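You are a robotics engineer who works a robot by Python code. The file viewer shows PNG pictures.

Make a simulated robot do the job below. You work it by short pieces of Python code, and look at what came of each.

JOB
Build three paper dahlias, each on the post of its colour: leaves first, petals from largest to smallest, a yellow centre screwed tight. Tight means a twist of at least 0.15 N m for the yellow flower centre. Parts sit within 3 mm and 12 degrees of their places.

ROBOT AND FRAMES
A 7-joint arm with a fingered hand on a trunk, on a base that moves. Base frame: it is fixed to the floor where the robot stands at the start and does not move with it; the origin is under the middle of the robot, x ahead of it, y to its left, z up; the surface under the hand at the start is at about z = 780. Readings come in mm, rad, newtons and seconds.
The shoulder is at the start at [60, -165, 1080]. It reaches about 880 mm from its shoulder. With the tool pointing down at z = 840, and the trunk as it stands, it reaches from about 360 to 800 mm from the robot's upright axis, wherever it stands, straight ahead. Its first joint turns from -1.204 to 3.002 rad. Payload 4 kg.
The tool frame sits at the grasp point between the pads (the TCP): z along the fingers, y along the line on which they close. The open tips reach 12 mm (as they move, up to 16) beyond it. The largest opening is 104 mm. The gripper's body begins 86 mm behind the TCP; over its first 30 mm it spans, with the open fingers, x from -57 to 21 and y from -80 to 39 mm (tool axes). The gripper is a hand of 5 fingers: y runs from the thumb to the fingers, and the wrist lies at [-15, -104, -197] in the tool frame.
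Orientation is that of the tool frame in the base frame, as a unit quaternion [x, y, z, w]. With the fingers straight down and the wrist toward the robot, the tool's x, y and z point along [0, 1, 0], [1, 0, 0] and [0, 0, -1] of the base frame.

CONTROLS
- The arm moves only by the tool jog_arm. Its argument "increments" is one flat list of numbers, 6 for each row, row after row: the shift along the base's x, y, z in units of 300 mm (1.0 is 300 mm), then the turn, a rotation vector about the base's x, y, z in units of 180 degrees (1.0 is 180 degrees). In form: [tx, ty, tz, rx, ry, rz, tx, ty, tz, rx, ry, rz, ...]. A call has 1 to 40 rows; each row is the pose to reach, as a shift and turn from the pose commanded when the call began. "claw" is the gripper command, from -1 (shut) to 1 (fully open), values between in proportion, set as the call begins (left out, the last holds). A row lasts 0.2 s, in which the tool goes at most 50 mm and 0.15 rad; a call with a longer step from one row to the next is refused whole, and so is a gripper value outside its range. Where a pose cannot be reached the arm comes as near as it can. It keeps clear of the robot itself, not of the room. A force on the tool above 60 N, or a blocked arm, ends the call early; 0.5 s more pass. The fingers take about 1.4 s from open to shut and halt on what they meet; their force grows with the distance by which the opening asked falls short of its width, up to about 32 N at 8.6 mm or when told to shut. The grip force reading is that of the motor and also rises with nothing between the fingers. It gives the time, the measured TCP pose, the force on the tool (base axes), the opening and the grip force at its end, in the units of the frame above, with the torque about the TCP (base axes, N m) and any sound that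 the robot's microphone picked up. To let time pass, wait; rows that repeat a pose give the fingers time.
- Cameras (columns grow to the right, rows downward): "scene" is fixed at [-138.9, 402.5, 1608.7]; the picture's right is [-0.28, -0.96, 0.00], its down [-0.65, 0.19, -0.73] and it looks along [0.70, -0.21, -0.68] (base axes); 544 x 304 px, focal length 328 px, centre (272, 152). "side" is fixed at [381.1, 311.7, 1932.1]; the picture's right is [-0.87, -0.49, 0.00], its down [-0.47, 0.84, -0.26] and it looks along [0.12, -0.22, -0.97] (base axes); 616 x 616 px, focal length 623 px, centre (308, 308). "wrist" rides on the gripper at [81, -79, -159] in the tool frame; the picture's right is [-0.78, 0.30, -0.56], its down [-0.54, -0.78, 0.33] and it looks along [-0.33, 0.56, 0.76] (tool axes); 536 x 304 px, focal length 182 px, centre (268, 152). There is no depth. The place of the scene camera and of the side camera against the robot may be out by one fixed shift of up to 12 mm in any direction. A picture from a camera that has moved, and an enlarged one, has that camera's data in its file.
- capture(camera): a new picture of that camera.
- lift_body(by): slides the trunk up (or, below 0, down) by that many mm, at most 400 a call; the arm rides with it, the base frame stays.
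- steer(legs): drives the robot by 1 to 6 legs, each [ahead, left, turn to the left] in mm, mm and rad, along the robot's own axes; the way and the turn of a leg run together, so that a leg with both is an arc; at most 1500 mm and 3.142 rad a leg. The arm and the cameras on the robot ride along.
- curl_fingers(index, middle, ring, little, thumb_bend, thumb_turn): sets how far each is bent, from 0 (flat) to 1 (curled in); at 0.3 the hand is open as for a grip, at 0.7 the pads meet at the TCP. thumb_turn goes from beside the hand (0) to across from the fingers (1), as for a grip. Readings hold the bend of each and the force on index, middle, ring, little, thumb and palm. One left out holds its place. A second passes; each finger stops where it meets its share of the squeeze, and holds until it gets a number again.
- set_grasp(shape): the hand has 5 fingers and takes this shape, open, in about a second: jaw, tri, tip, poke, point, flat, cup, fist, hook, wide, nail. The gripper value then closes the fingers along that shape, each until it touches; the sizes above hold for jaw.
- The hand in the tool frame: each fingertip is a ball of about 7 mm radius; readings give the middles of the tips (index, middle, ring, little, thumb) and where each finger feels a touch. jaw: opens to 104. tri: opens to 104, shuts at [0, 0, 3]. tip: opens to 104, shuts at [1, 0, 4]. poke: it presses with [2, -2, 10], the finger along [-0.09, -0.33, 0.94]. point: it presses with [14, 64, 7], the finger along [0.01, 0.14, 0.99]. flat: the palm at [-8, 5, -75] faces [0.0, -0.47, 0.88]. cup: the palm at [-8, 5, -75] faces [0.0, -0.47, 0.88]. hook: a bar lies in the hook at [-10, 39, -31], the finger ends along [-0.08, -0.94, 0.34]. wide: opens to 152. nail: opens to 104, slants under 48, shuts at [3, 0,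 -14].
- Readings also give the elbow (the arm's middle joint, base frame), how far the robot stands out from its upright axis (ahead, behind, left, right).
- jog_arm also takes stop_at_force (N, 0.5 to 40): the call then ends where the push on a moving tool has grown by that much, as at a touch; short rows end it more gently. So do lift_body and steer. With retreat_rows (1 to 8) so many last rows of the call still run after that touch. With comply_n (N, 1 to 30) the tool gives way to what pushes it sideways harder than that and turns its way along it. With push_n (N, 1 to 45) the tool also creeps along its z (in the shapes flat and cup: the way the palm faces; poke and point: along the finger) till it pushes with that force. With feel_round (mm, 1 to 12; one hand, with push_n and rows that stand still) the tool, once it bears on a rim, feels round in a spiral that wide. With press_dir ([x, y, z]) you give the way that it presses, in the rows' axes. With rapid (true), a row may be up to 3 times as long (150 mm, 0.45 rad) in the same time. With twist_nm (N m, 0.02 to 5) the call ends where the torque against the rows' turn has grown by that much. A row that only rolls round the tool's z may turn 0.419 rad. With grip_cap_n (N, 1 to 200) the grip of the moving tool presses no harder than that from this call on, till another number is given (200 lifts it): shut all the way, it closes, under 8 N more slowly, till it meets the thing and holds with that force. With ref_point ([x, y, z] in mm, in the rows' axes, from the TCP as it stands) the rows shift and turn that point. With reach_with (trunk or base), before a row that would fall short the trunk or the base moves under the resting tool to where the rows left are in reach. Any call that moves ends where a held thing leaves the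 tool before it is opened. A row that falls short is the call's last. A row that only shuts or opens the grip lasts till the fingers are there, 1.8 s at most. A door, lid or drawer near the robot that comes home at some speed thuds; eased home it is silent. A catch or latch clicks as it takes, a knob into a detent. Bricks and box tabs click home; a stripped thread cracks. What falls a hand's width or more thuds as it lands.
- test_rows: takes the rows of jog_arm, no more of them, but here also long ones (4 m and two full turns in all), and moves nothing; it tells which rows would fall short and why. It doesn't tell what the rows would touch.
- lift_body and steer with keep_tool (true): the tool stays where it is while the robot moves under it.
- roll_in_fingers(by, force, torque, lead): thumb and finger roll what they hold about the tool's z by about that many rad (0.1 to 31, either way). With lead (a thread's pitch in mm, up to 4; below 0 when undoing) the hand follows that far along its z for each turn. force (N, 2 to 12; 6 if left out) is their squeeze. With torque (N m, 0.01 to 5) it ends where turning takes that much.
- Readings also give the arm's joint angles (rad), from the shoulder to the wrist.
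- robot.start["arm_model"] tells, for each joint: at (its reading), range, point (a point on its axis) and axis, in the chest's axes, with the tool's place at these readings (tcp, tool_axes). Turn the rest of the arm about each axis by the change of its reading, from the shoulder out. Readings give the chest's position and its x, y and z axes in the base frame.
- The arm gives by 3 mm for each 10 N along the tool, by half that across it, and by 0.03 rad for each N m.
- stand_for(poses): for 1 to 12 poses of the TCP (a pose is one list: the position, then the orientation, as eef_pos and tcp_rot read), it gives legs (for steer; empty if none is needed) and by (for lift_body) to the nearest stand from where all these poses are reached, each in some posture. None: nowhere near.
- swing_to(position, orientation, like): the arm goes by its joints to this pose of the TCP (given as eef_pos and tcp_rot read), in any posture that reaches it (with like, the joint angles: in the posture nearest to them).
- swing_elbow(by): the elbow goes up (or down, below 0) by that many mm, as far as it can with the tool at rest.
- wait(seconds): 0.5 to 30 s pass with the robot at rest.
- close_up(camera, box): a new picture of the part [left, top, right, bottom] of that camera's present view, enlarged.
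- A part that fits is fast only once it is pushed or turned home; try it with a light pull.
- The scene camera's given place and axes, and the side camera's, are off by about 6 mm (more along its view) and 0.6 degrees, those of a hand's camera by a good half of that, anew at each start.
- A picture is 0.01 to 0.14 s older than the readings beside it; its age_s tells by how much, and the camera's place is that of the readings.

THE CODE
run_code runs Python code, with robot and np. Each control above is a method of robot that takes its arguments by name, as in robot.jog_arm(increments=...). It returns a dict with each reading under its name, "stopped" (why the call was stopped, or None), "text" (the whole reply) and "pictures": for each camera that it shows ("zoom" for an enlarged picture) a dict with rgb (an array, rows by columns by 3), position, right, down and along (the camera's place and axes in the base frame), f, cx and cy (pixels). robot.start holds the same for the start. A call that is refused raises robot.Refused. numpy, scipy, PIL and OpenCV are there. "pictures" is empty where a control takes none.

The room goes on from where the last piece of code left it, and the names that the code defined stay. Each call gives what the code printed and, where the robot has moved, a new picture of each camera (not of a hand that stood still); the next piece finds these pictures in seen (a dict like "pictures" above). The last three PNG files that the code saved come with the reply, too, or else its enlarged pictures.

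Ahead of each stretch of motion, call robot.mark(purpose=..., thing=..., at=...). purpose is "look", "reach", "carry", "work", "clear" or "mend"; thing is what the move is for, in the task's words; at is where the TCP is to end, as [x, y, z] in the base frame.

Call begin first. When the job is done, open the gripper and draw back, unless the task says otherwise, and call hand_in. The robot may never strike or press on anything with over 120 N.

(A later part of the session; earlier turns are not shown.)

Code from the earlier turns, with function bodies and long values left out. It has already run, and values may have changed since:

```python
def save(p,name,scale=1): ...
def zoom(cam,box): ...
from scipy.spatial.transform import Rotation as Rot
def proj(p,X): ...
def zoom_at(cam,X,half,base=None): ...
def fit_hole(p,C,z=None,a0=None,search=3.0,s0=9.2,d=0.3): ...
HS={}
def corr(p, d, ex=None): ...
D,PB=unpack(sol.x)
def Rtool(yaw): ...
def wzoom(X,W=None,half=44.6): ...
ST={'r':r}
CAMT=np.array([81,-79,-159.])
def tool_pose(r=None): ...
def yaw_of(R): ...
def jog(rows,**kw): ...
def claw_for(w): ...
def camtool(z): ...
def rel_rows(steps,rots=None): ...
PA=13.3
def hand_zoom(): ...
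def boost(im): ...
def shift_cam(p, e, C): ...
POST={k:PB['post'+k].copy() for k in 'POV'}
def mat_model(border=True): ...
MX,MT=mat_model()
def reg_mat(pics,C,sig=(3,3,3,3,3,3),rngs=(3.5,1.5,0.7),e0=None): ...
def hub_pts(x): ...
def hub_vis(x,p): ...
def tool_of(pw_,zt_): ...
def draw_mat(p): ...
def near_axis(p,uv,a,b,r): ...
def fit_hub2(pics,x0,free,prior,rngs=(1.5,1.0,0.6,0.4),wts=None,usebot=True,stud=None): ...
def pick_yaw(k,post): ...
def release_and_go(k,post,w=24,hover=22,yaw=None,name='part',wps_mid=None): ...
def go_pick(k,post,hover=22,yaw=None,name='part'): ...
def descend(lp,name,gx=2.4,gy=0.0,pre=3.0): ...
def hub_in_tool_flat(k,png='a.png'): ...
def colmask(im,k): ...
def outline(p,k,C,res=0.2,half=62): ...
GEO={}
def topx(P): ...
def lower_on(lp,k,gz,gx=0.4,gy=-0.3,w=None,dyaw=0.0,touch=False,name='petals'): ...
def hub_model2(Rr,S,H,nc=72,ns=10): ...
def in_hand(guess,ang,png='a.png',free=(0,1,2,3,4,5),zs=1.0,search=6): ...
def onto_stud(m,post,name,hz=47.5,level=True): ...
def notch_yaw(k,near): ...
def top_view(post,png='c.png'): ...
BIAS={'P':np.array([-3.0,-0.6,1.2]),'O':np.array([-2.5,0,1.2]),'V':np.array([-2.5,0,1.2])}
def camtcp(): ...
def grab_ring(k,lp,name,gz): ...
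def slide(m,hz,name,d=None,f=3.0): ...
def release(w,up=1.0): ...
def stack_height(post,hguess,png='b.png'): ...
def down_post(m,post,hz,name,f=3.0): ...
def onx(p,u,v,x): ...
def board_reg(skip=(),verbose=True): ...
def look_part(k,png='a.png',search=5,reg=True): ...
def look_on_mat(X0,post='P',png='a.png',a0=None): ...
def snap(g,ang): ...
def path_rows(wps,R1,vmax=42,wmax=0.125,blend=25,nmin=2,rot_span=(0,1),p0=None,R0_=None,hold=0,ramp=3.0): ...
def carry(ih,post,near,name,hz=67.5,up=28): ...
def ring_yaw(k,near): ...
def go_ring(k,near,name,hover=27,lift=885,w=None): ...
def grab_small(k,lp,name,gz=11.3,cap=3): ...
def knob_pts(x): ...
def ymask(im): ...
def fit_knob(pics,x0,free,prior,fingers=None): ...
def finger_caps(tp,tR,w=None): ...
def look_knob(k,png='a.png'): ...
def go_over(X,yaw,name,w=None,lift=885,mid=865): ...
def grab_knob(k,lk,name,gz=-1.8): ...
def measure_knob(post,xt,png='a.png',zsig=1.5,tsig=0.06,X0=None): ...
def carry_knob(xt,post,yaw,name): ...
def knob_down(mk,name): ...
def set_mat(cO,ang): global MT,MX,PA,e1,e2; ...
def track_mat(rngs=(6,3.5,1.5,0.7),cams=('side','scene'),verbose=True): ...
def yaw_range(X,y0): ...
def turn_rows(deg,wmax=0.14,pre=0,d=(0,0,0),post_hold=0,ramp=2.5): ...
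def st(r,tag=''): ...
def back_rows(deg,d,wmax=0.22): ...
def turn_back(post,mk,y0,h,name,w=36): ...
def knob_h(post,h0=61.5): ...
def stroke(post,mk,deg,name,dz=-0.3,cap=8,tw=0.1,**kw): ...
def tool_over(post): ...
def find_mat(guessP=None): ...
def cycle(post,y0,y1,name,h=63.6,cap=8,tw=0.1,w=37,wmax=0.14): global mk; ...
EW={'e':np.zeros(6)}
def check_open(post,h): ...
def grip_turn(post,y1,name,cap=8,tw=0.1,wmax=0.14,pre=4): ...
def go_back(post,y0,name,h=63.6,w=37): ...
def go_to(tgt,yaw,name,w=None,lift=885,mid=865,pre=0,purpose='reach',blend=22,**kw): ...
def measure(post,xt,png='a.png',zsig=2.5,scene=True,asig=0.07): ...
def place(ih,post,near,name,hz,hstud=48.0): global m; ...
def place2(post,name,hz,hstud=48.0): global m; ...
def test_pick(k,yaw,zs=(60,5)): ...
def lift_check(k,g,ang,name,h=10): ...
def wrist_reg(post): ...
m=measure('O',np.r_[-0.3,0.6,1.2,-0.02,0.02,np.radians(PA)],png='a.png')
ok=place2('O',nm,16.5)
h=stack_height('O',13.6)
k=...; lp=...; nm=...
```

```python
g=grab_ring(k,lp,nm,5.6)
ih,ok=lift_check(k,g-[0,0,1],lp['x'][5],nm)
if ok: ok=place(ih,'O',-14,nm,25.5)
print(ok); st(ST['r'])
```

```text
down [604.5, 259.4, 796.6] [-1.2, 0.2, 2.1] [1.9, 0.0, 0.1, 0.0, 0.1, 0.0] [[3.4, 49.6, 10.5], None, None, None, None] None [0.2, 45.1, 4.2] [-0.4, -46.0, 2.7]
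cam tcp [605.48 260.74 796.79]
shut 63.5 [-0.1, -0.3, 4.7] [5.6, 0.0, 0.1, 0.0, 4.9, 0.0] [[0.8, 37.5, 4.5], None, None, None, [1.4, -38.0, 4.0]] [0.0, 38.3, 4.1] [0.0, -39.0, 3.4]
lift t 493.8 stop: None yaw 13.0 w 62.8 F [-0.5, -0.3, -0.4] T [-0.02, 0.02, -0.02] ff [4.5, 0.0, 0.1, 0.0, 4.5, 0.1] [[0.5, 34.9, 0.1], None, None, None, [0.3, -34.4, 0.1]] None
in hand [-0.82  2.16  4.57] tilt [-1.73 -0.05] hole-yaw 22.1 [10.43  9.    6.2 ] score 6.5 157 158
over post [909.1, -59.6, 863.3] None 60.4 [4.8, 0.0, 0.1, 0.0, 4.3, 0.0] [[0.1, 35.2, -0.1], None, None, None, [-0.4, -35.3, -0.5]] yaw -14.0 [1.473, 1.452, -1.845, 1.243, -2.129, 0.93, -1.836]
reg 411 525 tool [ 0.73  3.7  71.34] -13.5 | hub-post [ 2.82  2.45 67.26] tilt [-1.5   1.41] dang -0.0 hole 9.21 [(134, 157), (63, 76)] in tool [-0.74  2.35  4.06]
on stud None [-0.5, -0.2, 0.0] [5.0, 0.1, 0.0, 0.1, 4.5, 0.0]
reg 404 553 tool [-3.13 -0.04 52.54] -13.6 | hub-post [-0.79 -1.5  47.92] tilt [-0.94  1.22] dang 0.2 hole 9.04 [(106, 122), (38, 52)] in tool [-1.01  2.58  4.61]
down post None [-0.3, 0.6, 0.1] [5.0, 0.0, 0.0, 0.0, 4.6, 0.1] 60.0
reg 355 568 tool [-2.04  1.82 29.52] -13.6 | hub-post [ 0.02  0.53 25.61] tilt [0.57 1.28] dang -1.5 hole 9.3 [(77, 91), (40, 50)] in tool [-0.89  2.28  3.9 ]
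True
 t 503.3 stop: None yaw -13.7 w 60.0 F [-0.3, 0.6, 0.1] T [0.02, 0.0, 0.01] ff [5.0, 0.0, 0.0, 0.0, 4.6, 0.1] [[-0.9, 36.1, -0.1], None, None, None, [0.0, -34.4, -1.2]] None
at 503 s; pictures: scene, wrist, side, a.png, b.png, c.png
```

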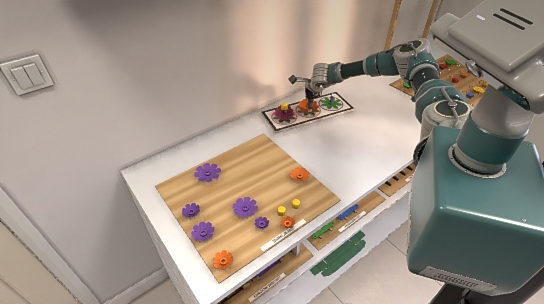

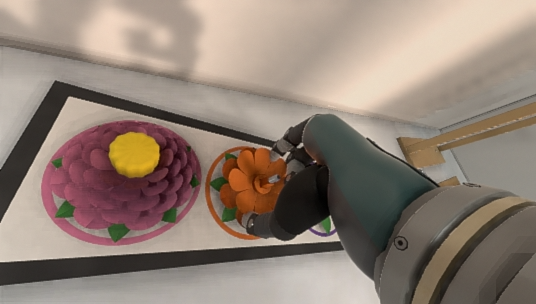

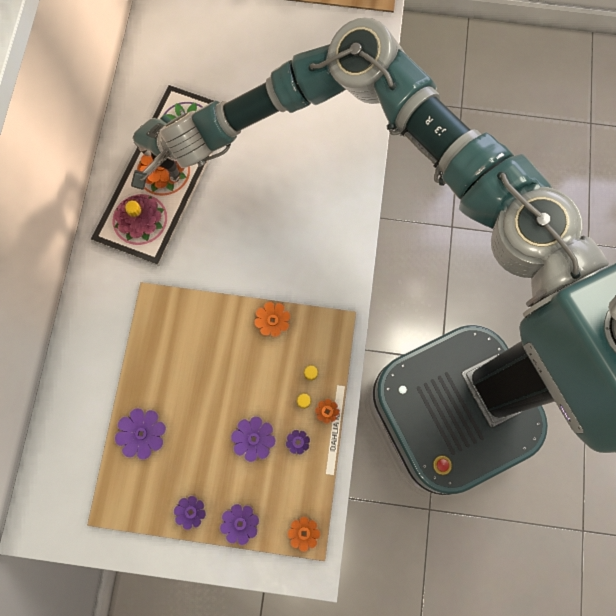

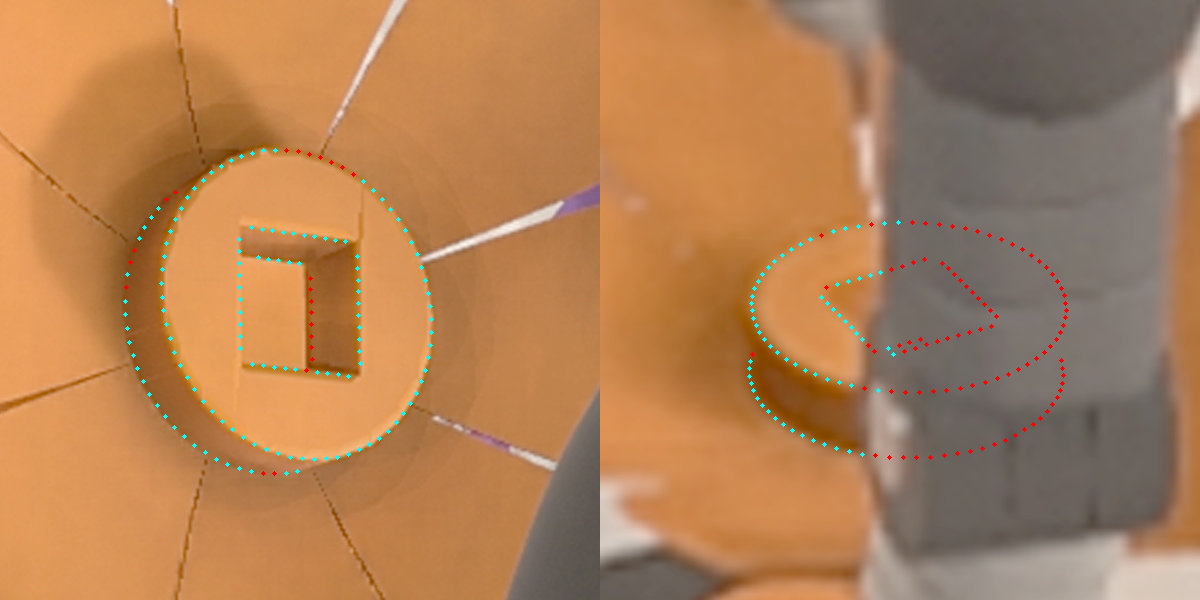

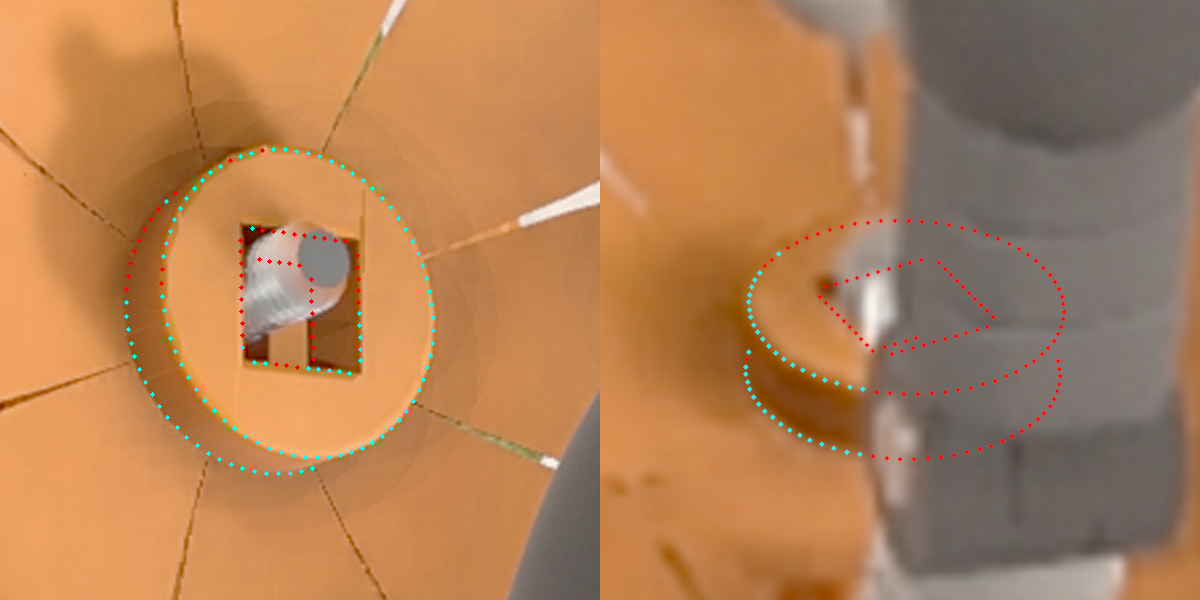

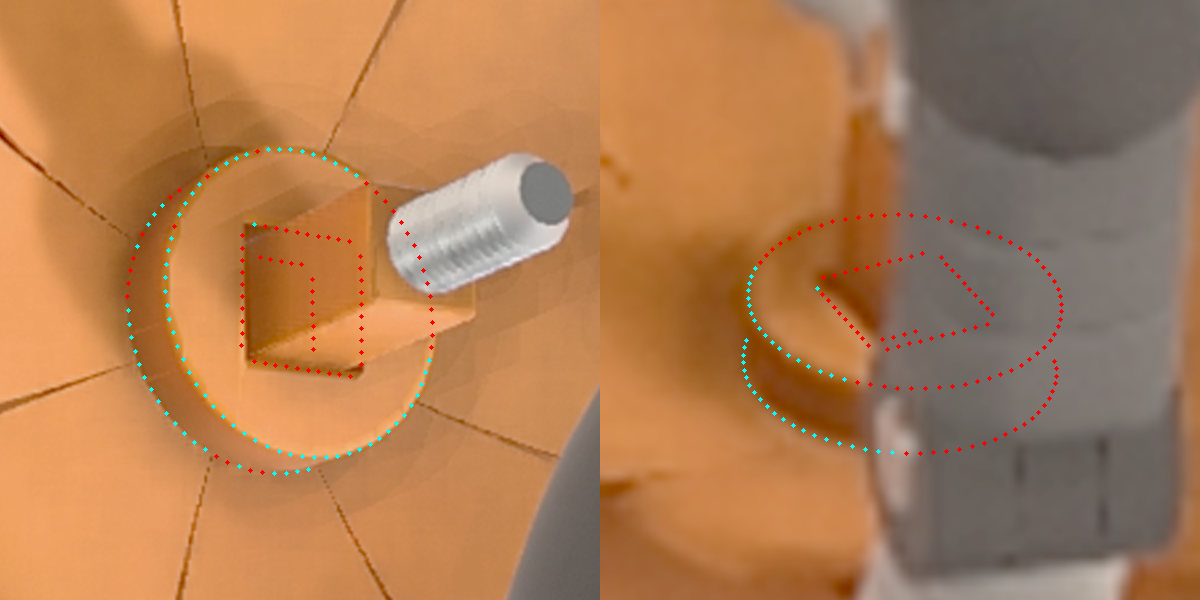

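```python
release(76); h=stack_height('O',20.6)
if abs(h-20.6)<1.6:
    k='O3'; nm='third orange petals'
    r=go_ring(k,21,nm); lp=look_part(k); top_view('O')
```

```text
open 74.5 [0.5, 0.2, 0.5] None [0.1, 0.1, 0.1, 0.0, 0.0, 0.1] [0.0, 46.5, 4.5] [0.3, -45.5, 3.1]
stack top [ 0.22  0.33 21.57] 76 89
at [564.9, 100.4, 825.7] None yaw 21.0 [1.26, 1.412, -1.871, 2.309, -2.728, 1.271, -1.295]
board reg [] [0. 0. 0. 0. 0. 0.] sd z 1.2 res 0.0
O3 seen-off [0.05 0.81] dz by size 0.49 ang 21.1 21.0 score 6.3 156 157 in tool [-2.03 -1.81 35.54] tool [566.86 102.1  825.92] eef [564.9, 100.4, 825.7]
at 508 s; pictures: scene, wrist, side, b.png, a.png, c.png
```

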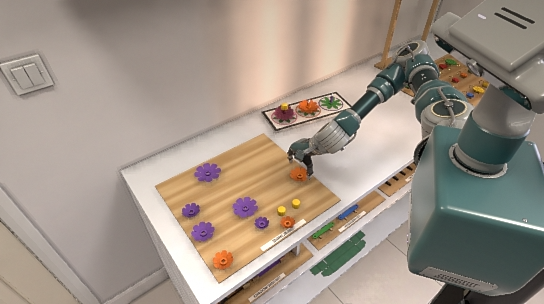

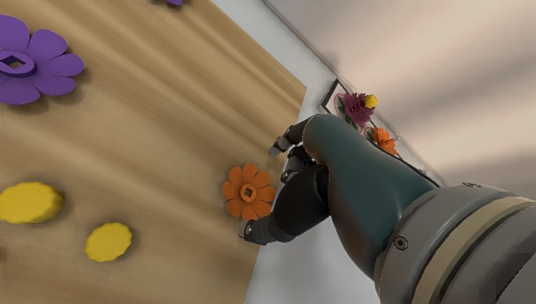

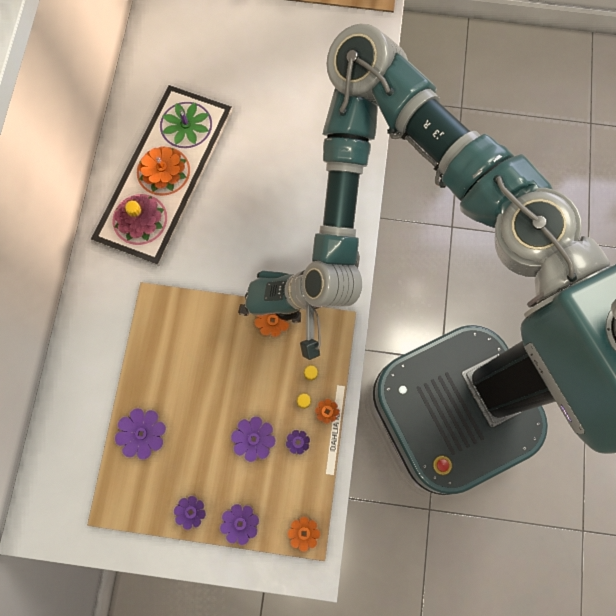

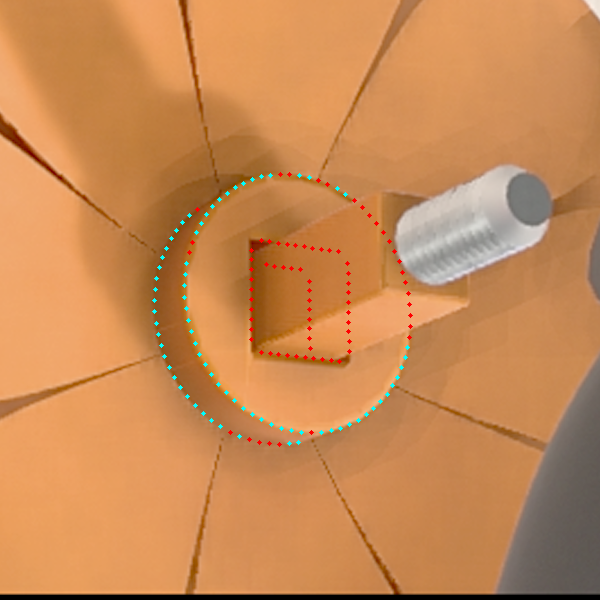

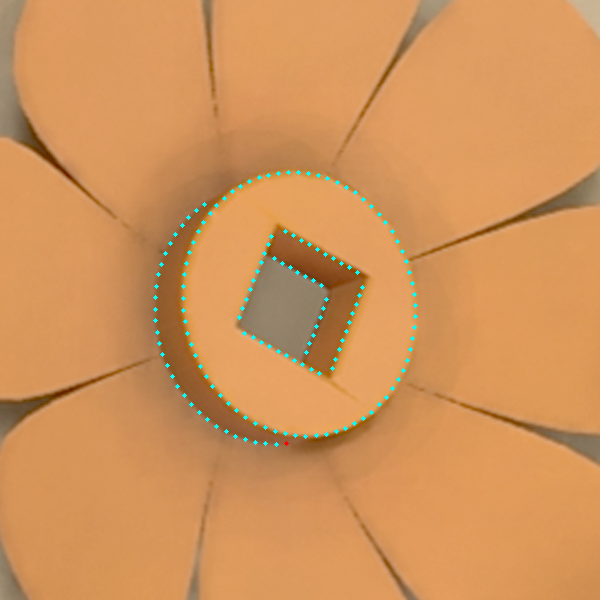

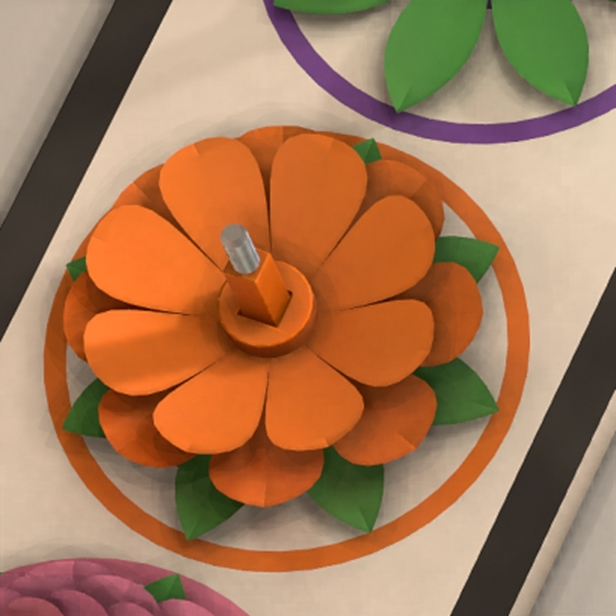

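```python
def ray_fix(lp,dz):
    v=lp['xt']-CAMT; lp['xt']=lp['xt']+v/v[2]*dz
ray_fix(lp,-0.7); print(lp['xt'])
g=grab_ring(k,lp,nm,6.3)
ih,ok=lift_check(k,g-[0,0,1],lp['x'][5],nm)
if ok: ok=place(ih,'O',8,nm,34.5)
print(ok); st(ST['r'])
```

```text
[-1.73 -2.09 34.84]
down [563.3, 96.7, 797.9] [-0.1, -0.5, -0.2] [0.0, 0.0, 0.0, 0.0, 0.0, 0.0] None None [-0.1, 41.0, 4.6] [-0.8, -42.0, 2.3]
cam tcp [564.47  99.86 798.15]
shut 51.8 [-0.3, 0.3, -1.0] [4.7, 0.0, 0.0, 0.0, 4.9, 0.0] [[0.6, 30.7, 0.1], None, None, None, [0.1, -29.6, -2.2]] [1.0, 34.4, 3.7] [0.1, -32.1, 2.8]
lift t 512.4 stop: None yaw 21.3 w 51.8 F [0.2, 0.1, -0.4] T [0.0, -0.03, 0.03] ff [4.8, 0.0, 0.1, 0.0, 5.0, 0.0] [[0.9, 30.4, 0.0], None, None, None, [0.0, -30.4, -1.6]] None
in hand [0.17 1.88 4.78] tilt [-1.46  0.63] hole-yaw 0.1 [10.43  9.    6.2 ] score 5.5 153 157
over post [909.9, -63.9, 863.3] None 51.7 [5.0, 0.0, 0.0, 0.0, 4.9, 0.0] [[0.1, 31.2, -1.1], None, None, None, [0.6, -29.3, -2.2]] yaw 8.0 [1.325, 1.52, -1.695, 1.232, -1.946, 0.696, -2.328]
reg 496 525 tool [ 0.39  0.78 70.78] 7.8 | hub-post [ 2.83  0.68 65.27] tilt [-2.68  1.31] dang -0.9 hole 9.17 [(147, 158), (89, 158)] in tool [-0.43  2.41  5.5 ]
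on stud None [0.5, -0.1, -0.1] [4.8, 0.0, 0.1, 0.0, 4.8, 0.0]
reg 487 551 tool [-3.37 -1.25 54.27] 7.8 | hub-post [-0.74 -1.83 48.74] tilt [-1.48  0.67] dang -0.8 hole 9.05 [(116, 124), (72, 119)] in tool [-1.13  2.4   5.54]
down post None [0.6, -0.4, 0.7] [4.9, 0.0, 0.0, 0.0, 4.8, 0.1] 51.7
reg 431 560 tool [-2.82  1.04 39.93] 7.8 | hub-post [-0.53  0.49 35.2 ] tilt [-2.03 -0.48] dang -3.1 hole 9.3 [(78, 89), (47, 91)] in tool [-1.02  2.09  4.75]
True
 t 521.8 stop: None yaw 7.8 w 51.7 F [0.6, -0.4, 0.7] T [0.03, -0.02, -0.03] ff [4.9, 0.0, 0.0, 0.0, 4.8, 0.1] [[0.2, 31.1, 0.0], None, None, None, [0.0, -30.0, -1.6]] None
at 522 s; pictures: scene, wrist, side, a.png, b.png, c.png
```

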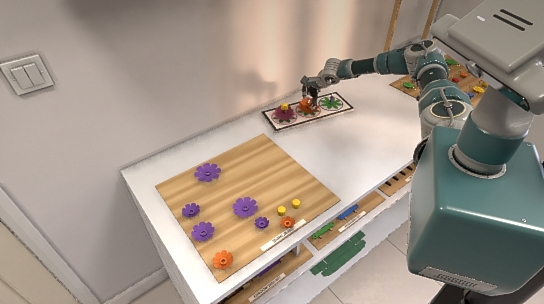

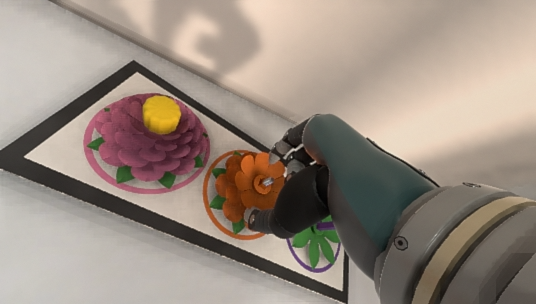

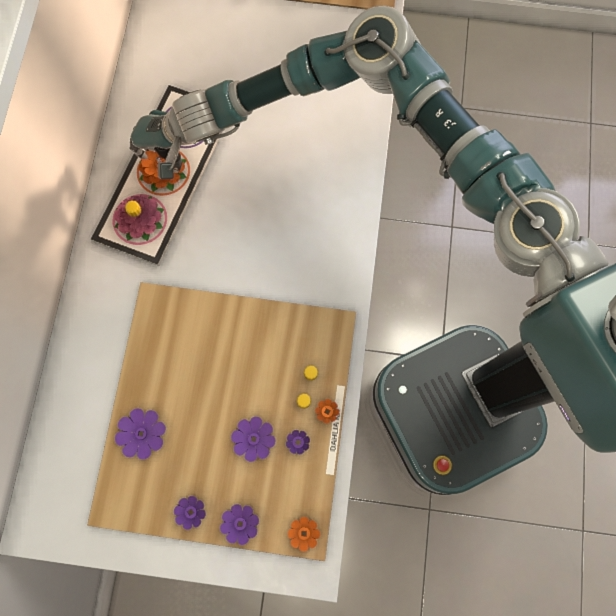

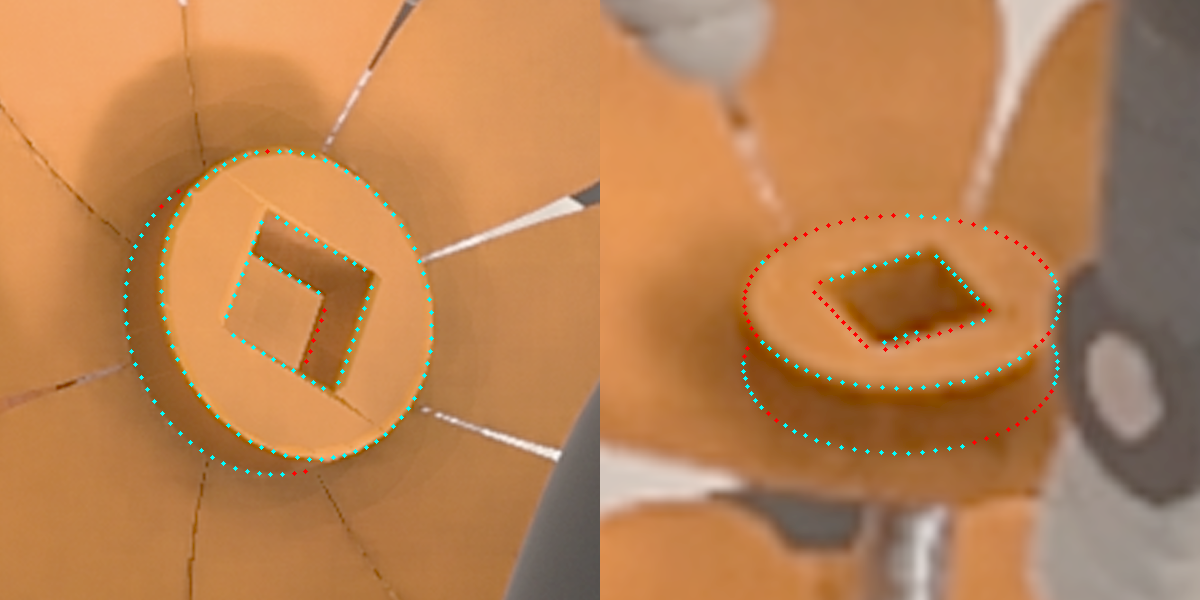

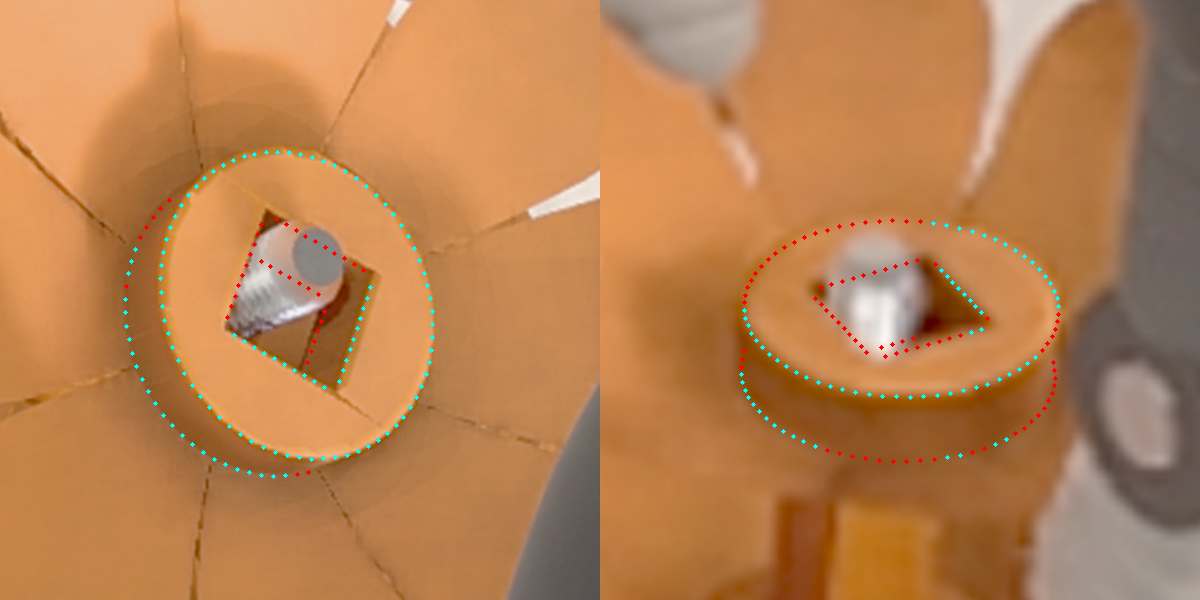

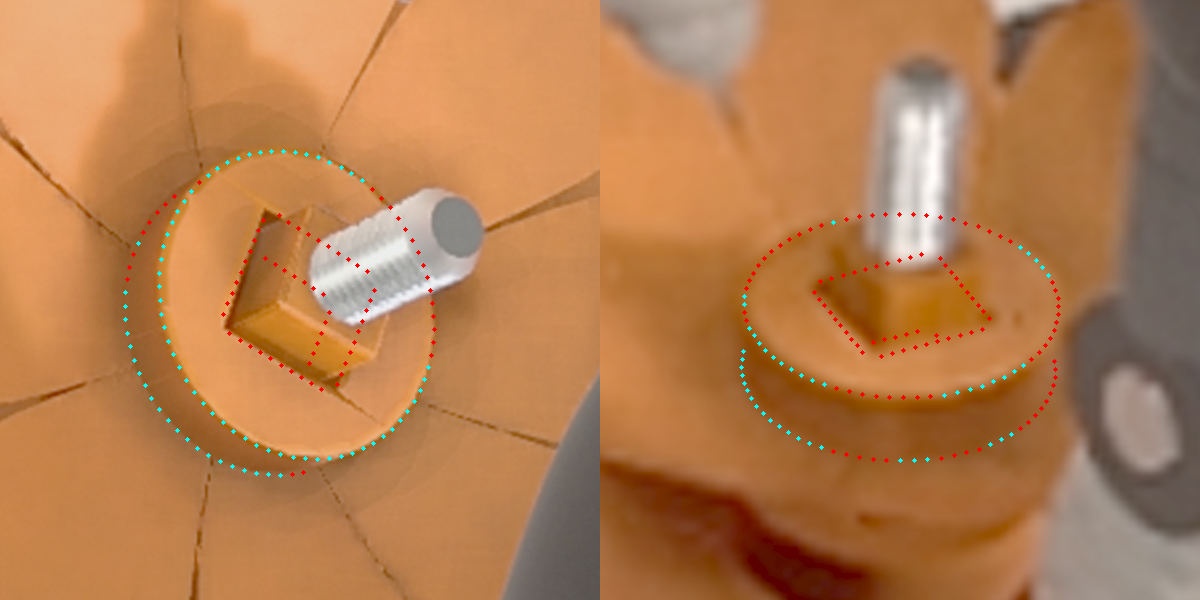

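```python
BIAS['O']=np.array([-4.8,-0.8,1.6])
release(66); h=stack_height('O',27.6)
if abs(h-28)<1.6:
    k='O4'; nm='fourth orange petals'
    r=go_ring(k,28,nm); lp=look_part(k); top_view('O')
```

```text
open 65.1 [0.4, -0.1, -0.4] None [0.0, 0.1, 0.0, 0.0, 0.1, 0.0] [-0.5, 40.7, 4.1] [-0.5, -40.1, 3.0]
stack top [ 0.46 -0.01 28.08] 74 88
at [329.2, 404.7, 825.0] None yaw 28.2 [1.3, 0.222, -1.745, 1.723, -2.447, 1.682, -1.094]
board reg ['V4'] [-0.66 -1.05 -0.83 -0.1   0.22 -0.22] sd z 0.95 res 0.1
O4 seen-off [0.28 0.  ] dz by size 0.27 ang 28.2 28.1 score 6.7 155 157 in tool [-1.44 -2.3  33.24] tool [329.31 405.74 823.61] eef [329.2, 404.7, 825.0]
at 529 s; pictures: scene, wrist, side, b.png, a.png, c.png
```

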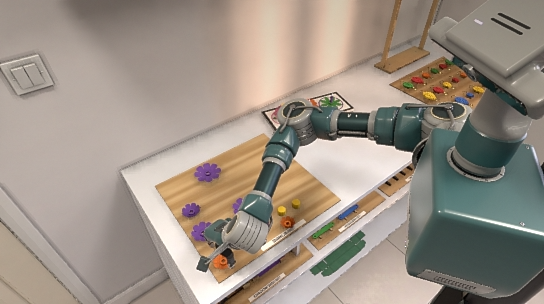

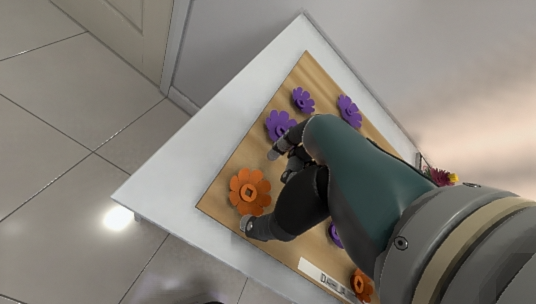

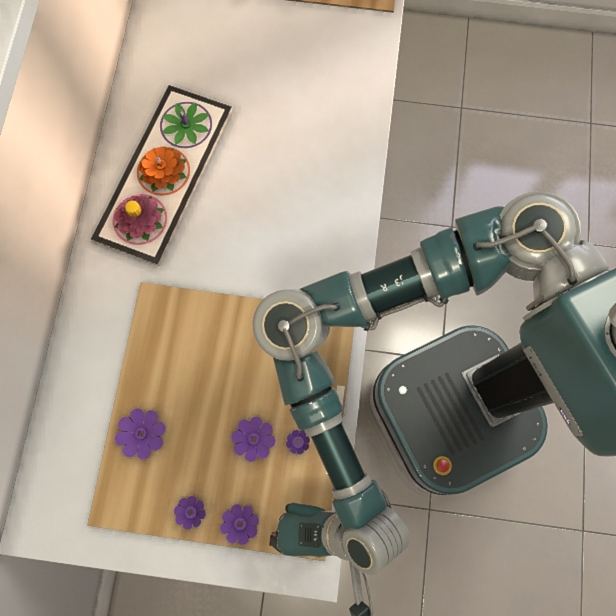

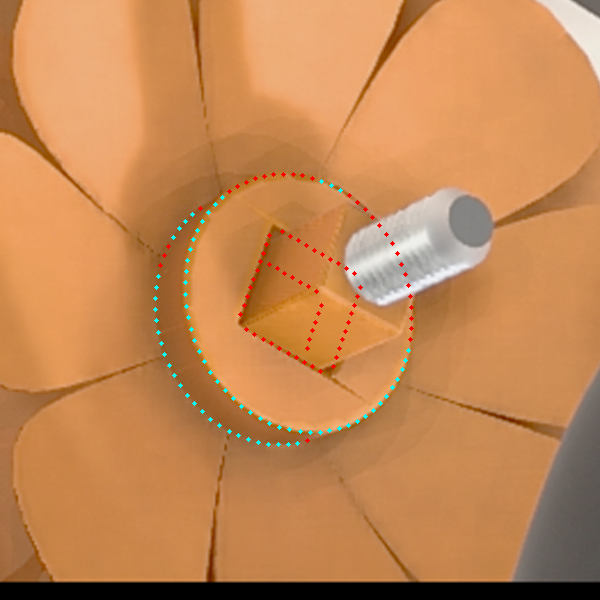

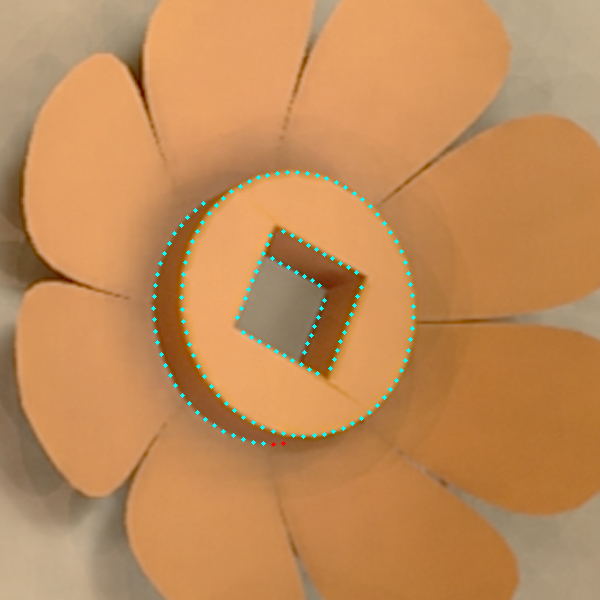

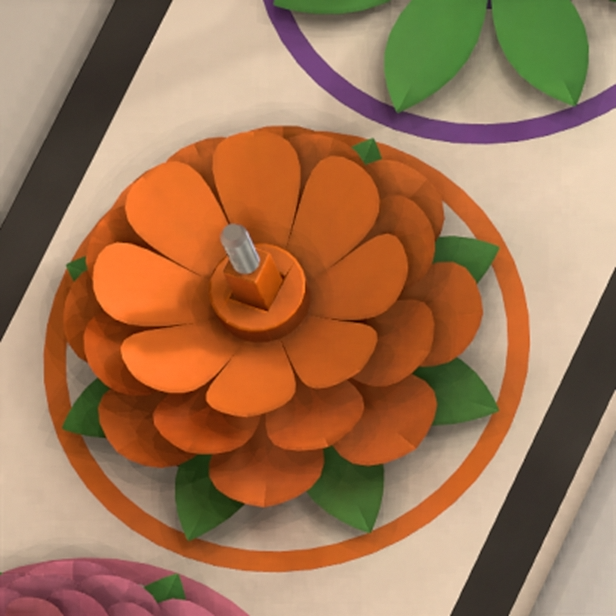

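```python
ih=grab_small(k,lp,nm)
save(boost(hand_zoom()['rgb']),'b.png',2)
```

```text
down [326.4, 401.2, 801.2] [0.3, 0.5, 0.1] [0.0, 0.0, 0.0, 0.0, 0.0, 0.0] None None [-0.7, 40.7, 4.7] [-0.6, -41.0, 3.2]
board reg ['V1', 'V4'] [-0.51 -0.12 -0.6  -0.36 -0.47  1.67] sd z 0.66 res 0.4
O4 seen-off [-0.06 -0.14] dz by size 0.57 ang 28.2 28.1 score 5.8 154 157 in tool [ 0.67  1.21 11.48] tool [326.73 402.08 801.86] eef [326.4, 401.2, 801.2]
trim [ 0.47  1.03 -0.19]
shut None 49.9 [-0.2, -0.3, -0.9] [0.0, 0.1, 0.1, 0.0, 0.1, 0.1] None [1.1, 31.4, 4.1] [0.4, -31.5, 2.9]
in hand [ 5.8   4.25 11.81] tilt [-12.44   3.03] hole-yaw 11.0 [10.43  9.    6.2 ] score 0.7 52 100
at 532 s; pictures: scene, wrist, side, a.png, b.png
```

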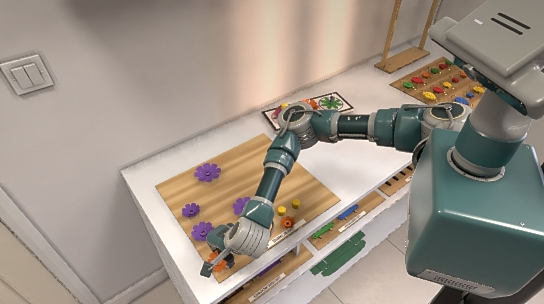

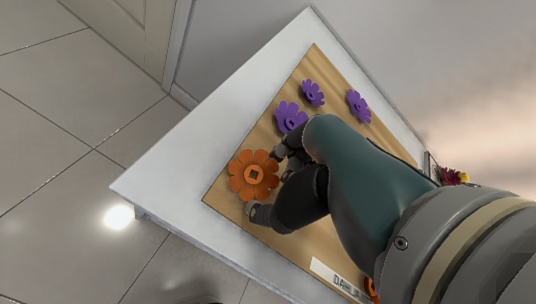

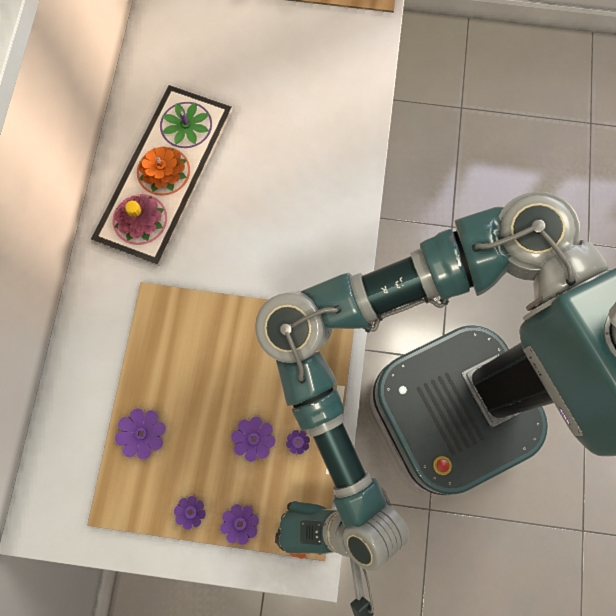

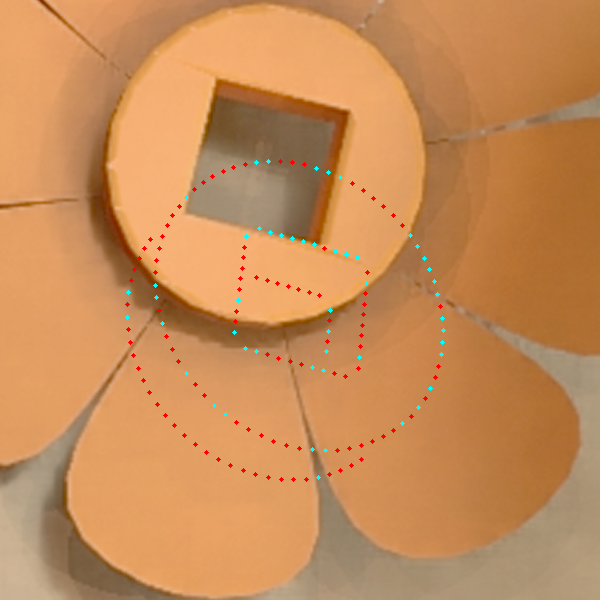

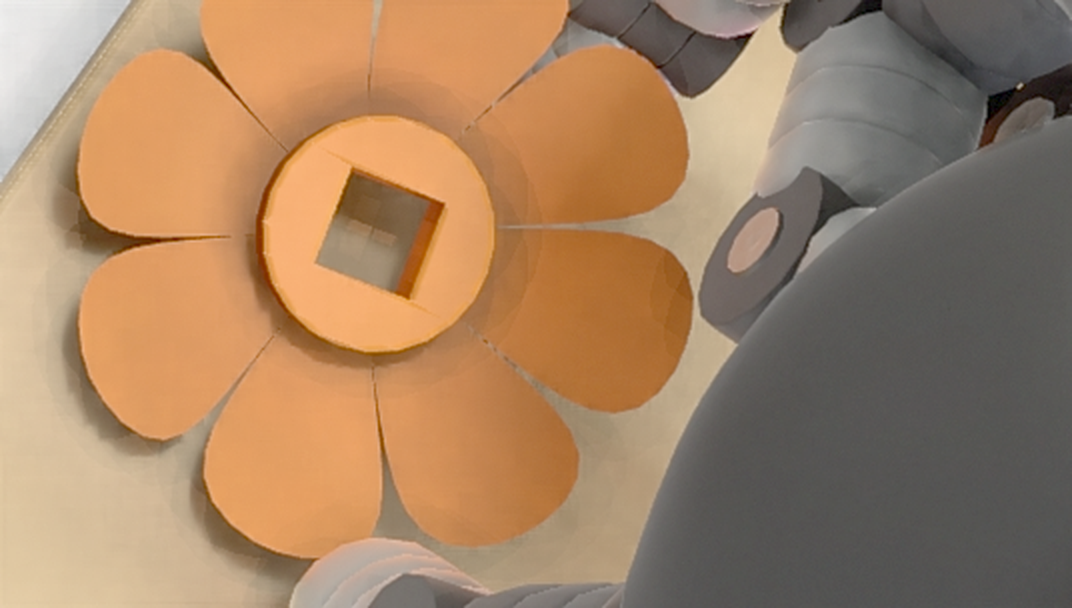

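```python
print(ST['r']['text'])
Wp=robot.capture(camera='wrist'); print({k_:Wp[k_] for k_ in Wp if k_ not in('pictures','text')})
save(boost(zoom('wrist',[205,135,325,235])['rgb']),'a.png',2)
save(zoom_at('scene',PB['O4'],25),'b.png',2)
save(zoom_at('side',PB['O4'],34),'c.png',1)
```

```text
clock: 531.5
eef_pos: [326.7, 402.8, 803.4]
tcp_rot: [0.511, 0.86, -0.002, -0.003]
contact_force: [-0.2, -0.3, -0.9]
mean force: [0.06, 0.01, 0.3]
torque: [-0.03, 0.01, -0.01]
width: 49.9
finger_force: 2.7
shape: tip
bend: [0.5, 0.97, 0.98, 0.99, 0.51, 1.0]
finger forces: [0.0, 0.1, 0.1, 0.0, 0.1, 0.1]
fingertips: [[1.1, 31.4, 4.1], [-9.0, -3.9, -53.5], [-25.0, -6.3, -59.9], [-36.2, -7.5, -66.5], [0.4, -31.5, 2.9]]
joint angles: [1.271, 0.216, -1.775, 1.702, -2.478, 1.649, -1.084]
elbow: [481.6, 140.3, 1078.5]
joints allow a turn about the tool's z of: [5.061, -1.571]
trunk travel left (down, up): [-678.0, 232.0]
robot x, y, heading: [82.3, -44.2, 0.965]
stands out: [560.0, 240.0, 240.0, 280.0]
chest position: [87.0, -45.0, 1181.8]
chest axes: [[0.5724, 0.82, -0.0027], [-0.82, 0.5724, 0.0011], [0.0024, 0.0016, 1.0]]
{'stopped': None, 'taken': ''}
at 532 s; pictures: a.png, b.png, c.png
```

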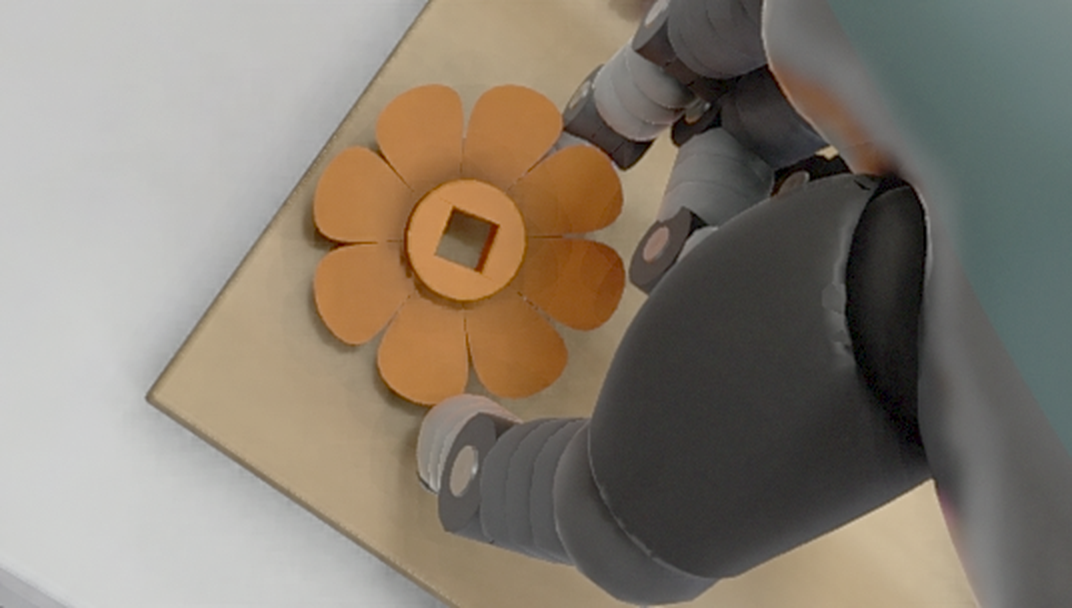

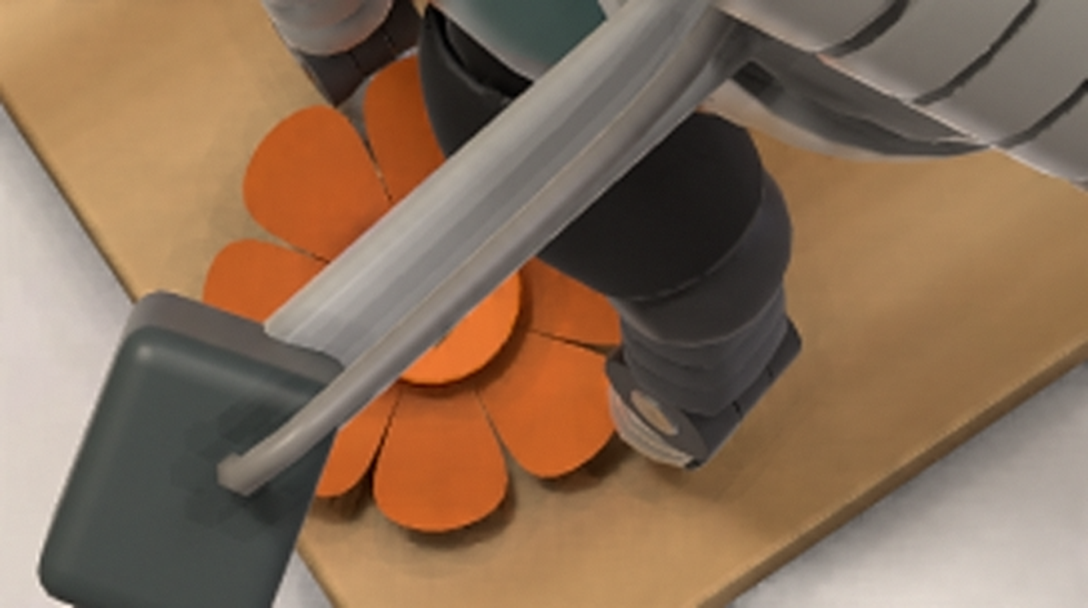

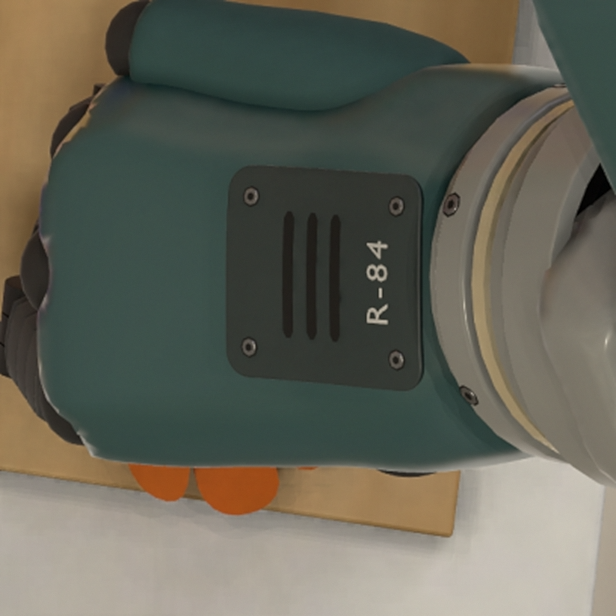

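```python
import linecache
keys=sorted([k_ for k_ in linecache.cache if k_.startswith('code')],key=lambda s:int(s[4:]))
robot.mark(purpose='mend',thing=nm,at=[float(v) for v in tool_pose()[0]])
r=jog(rel_rows([[0,0,0],[0,0,0],[0,0,0]]),claw=claw_for(78)); st(r,'open')
save(boost(zoom('wrist',[205,135,325,235])['rgb']),'b.png',2)
PB0=dict((k_,v.copy()) for k_,v in PB.items())
PB[k][:2]+=Rtool(np.radians(28)).apply([5,2,0])[:2]
HS[k]=list(HS[k]); a_old=HS[k][2]
zh=wzoom(PB[k]); q,s=fit_hole(corr(zh,D['wrist']),PB[k],a0=None,search=10,s0=9.3); print(q,np.degrees(q[2]),s,PB0[k])
```

```text
open t 533.5 stop: None yaw 28.6 w 77.9 F [0.5, -0.4, 1.3] T [0.0, 0.0, 0.02] ff [0.1, 0.1, 0.1, 0.0, 0.1, 0.0] None None
[331.82 417.1    0.6    9.43] 34.375032620482926 6.340044260237827 [327.46 403.39 790.37]
at 534 s; pictures: scene, wrist, side, b.png
```

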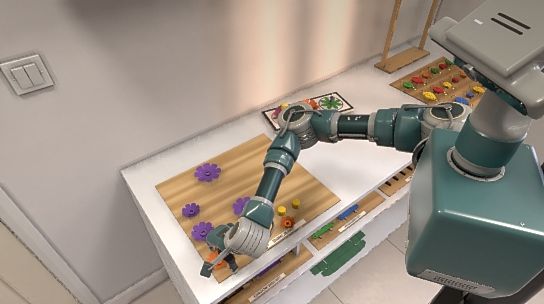

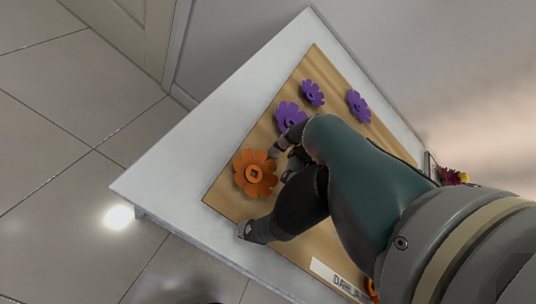

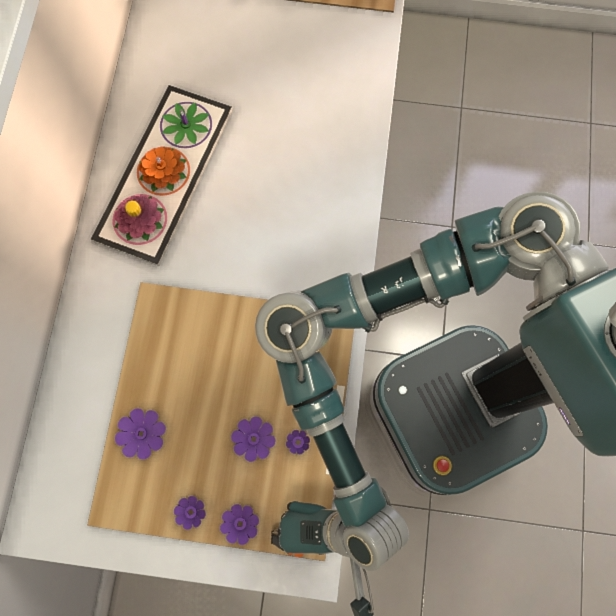

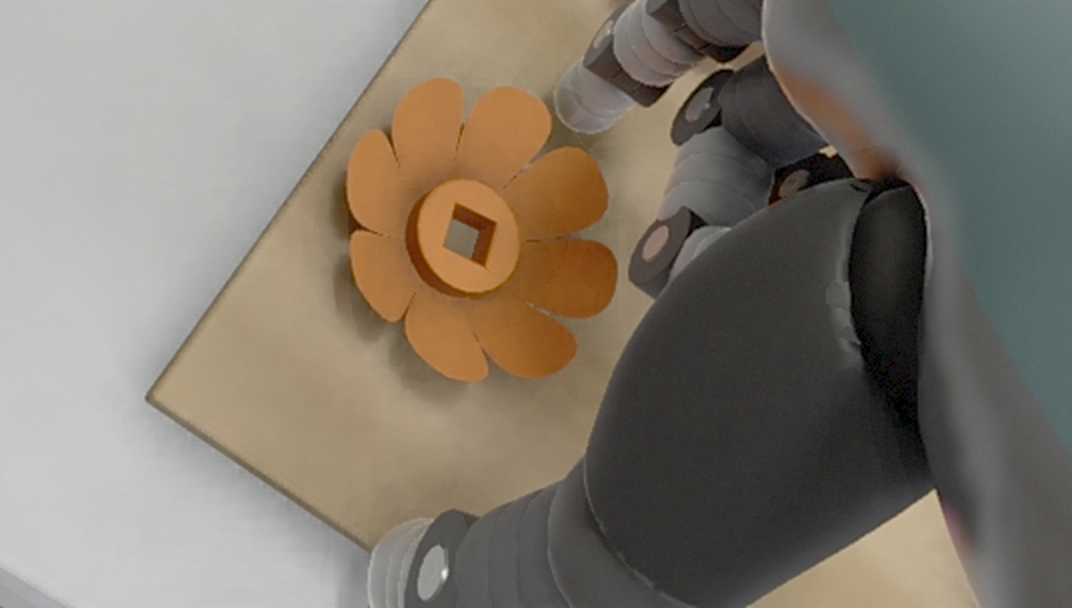

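```python
PB[k][:2]=q[:2]; da=np.degrees(q[2]-a_old); HS[k][2]=q[2]; GEO[k]['a']+=da
lp=look_part(k,png=None)
def align_small(k,lp,name,gz,notch=True,w=None,tilt=1.3,purpose='reach'):
    R_={4:28,5:22}[int(k[1])]; ty=yaw_of(Rot.from_matrix(lp['tR']))
    da=(np.degrees(lp['x'][5]-HS[k][2])+45)%90-45
    dyaw=(GEO[k]['a']+(22.5 if notch else 0)+da-ty+22.5)%45-22.5
    a=np.radians(ty+dyaw); Rt=Rot.from_rotvec(np.radians(tilt)*np.array([np.sin(a),-np.cos(a),0]))*Rtool(a)
    rv=(Rt*Rot.from_matrix(lp['tR']).inv()).as_rotvec()
    d=lp['x'][:3]-Rt.apply([0,0.3,gz])-lp['tp']
    n=max(4,int(np.ceil(abs(d[2])/6))+1,int(np.ceil(np.linalg.norm(rv)/0.07))+1); t=np.arange(1,n+1)/n; s=t*t*(3-2*t)
    f=np.minimum(1,(2.0 if abs(d[2])>8 else 1.0)*s)
    robot.mark(purpose=purpose,thing=name,at=[float(v) for v in lp['tp']+d])
    r=jog(rel_rows(np.c_[f*d[0],f*d[1],s*d[2]],f[:,None]*rv),stop_at_force=2.5,claw=claw_for(w or 2*R_+8))
    st(r,'aligned'); print(r['fingertips'][0],r['fingertips'][4])
    return look_part(k,png='a.png')
l2=align_small(k,lp,nm,12.3,purpose='mend')
save(boost(zoom('wrist',[215,140,315,230])['rgb']),'b.png',2)
save(zoom_at('scene',PB[k]+[0,0,8],20),'c.png',2)
```

```text
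board reg ['V1', 'V4'] [ 0.21 -0.18 -0.18 -0.14 -0.2   1.06] sd z 0.61 res 0.3
O4 seen-off [-0.03 -0.12] dz by size 0.46 ang 34.8 34.4 score 6.3 153 157 in tool [ 9.75 11.09 11.82] tool [326.81 403.11 802.23] eef [326.7, 402.9, 803.3]
aligned t 535.1 stop: None yaw 12.5 w 64.8 F [0.1, 0.3, 0.7] T [0.0, 0.01, 0.01] ff [0.0, 0.0, 0.0, 0.0, 0.1, 0.0] None None
[0.0, 38.3, 4.2] [0.2, -39.8, 2.7]
board reg ['V1', 'V4'] [-0.74 -1.26  0.21 -0.32 -0.82  0.1 ] sd z 0.69 res 0.3
O4 seen-off [ 0.06 -0.08] dz by size 1.0 ang 34.7 34.4 score 5.6 158 158 in tool [-0.55  0.87 12.17] tool [330.63 417.37 802.51] eef [329.9, 416.3, 802.0]
at 535 s; pictures: scene, wrist, side, a.png, b.png, c.png
```

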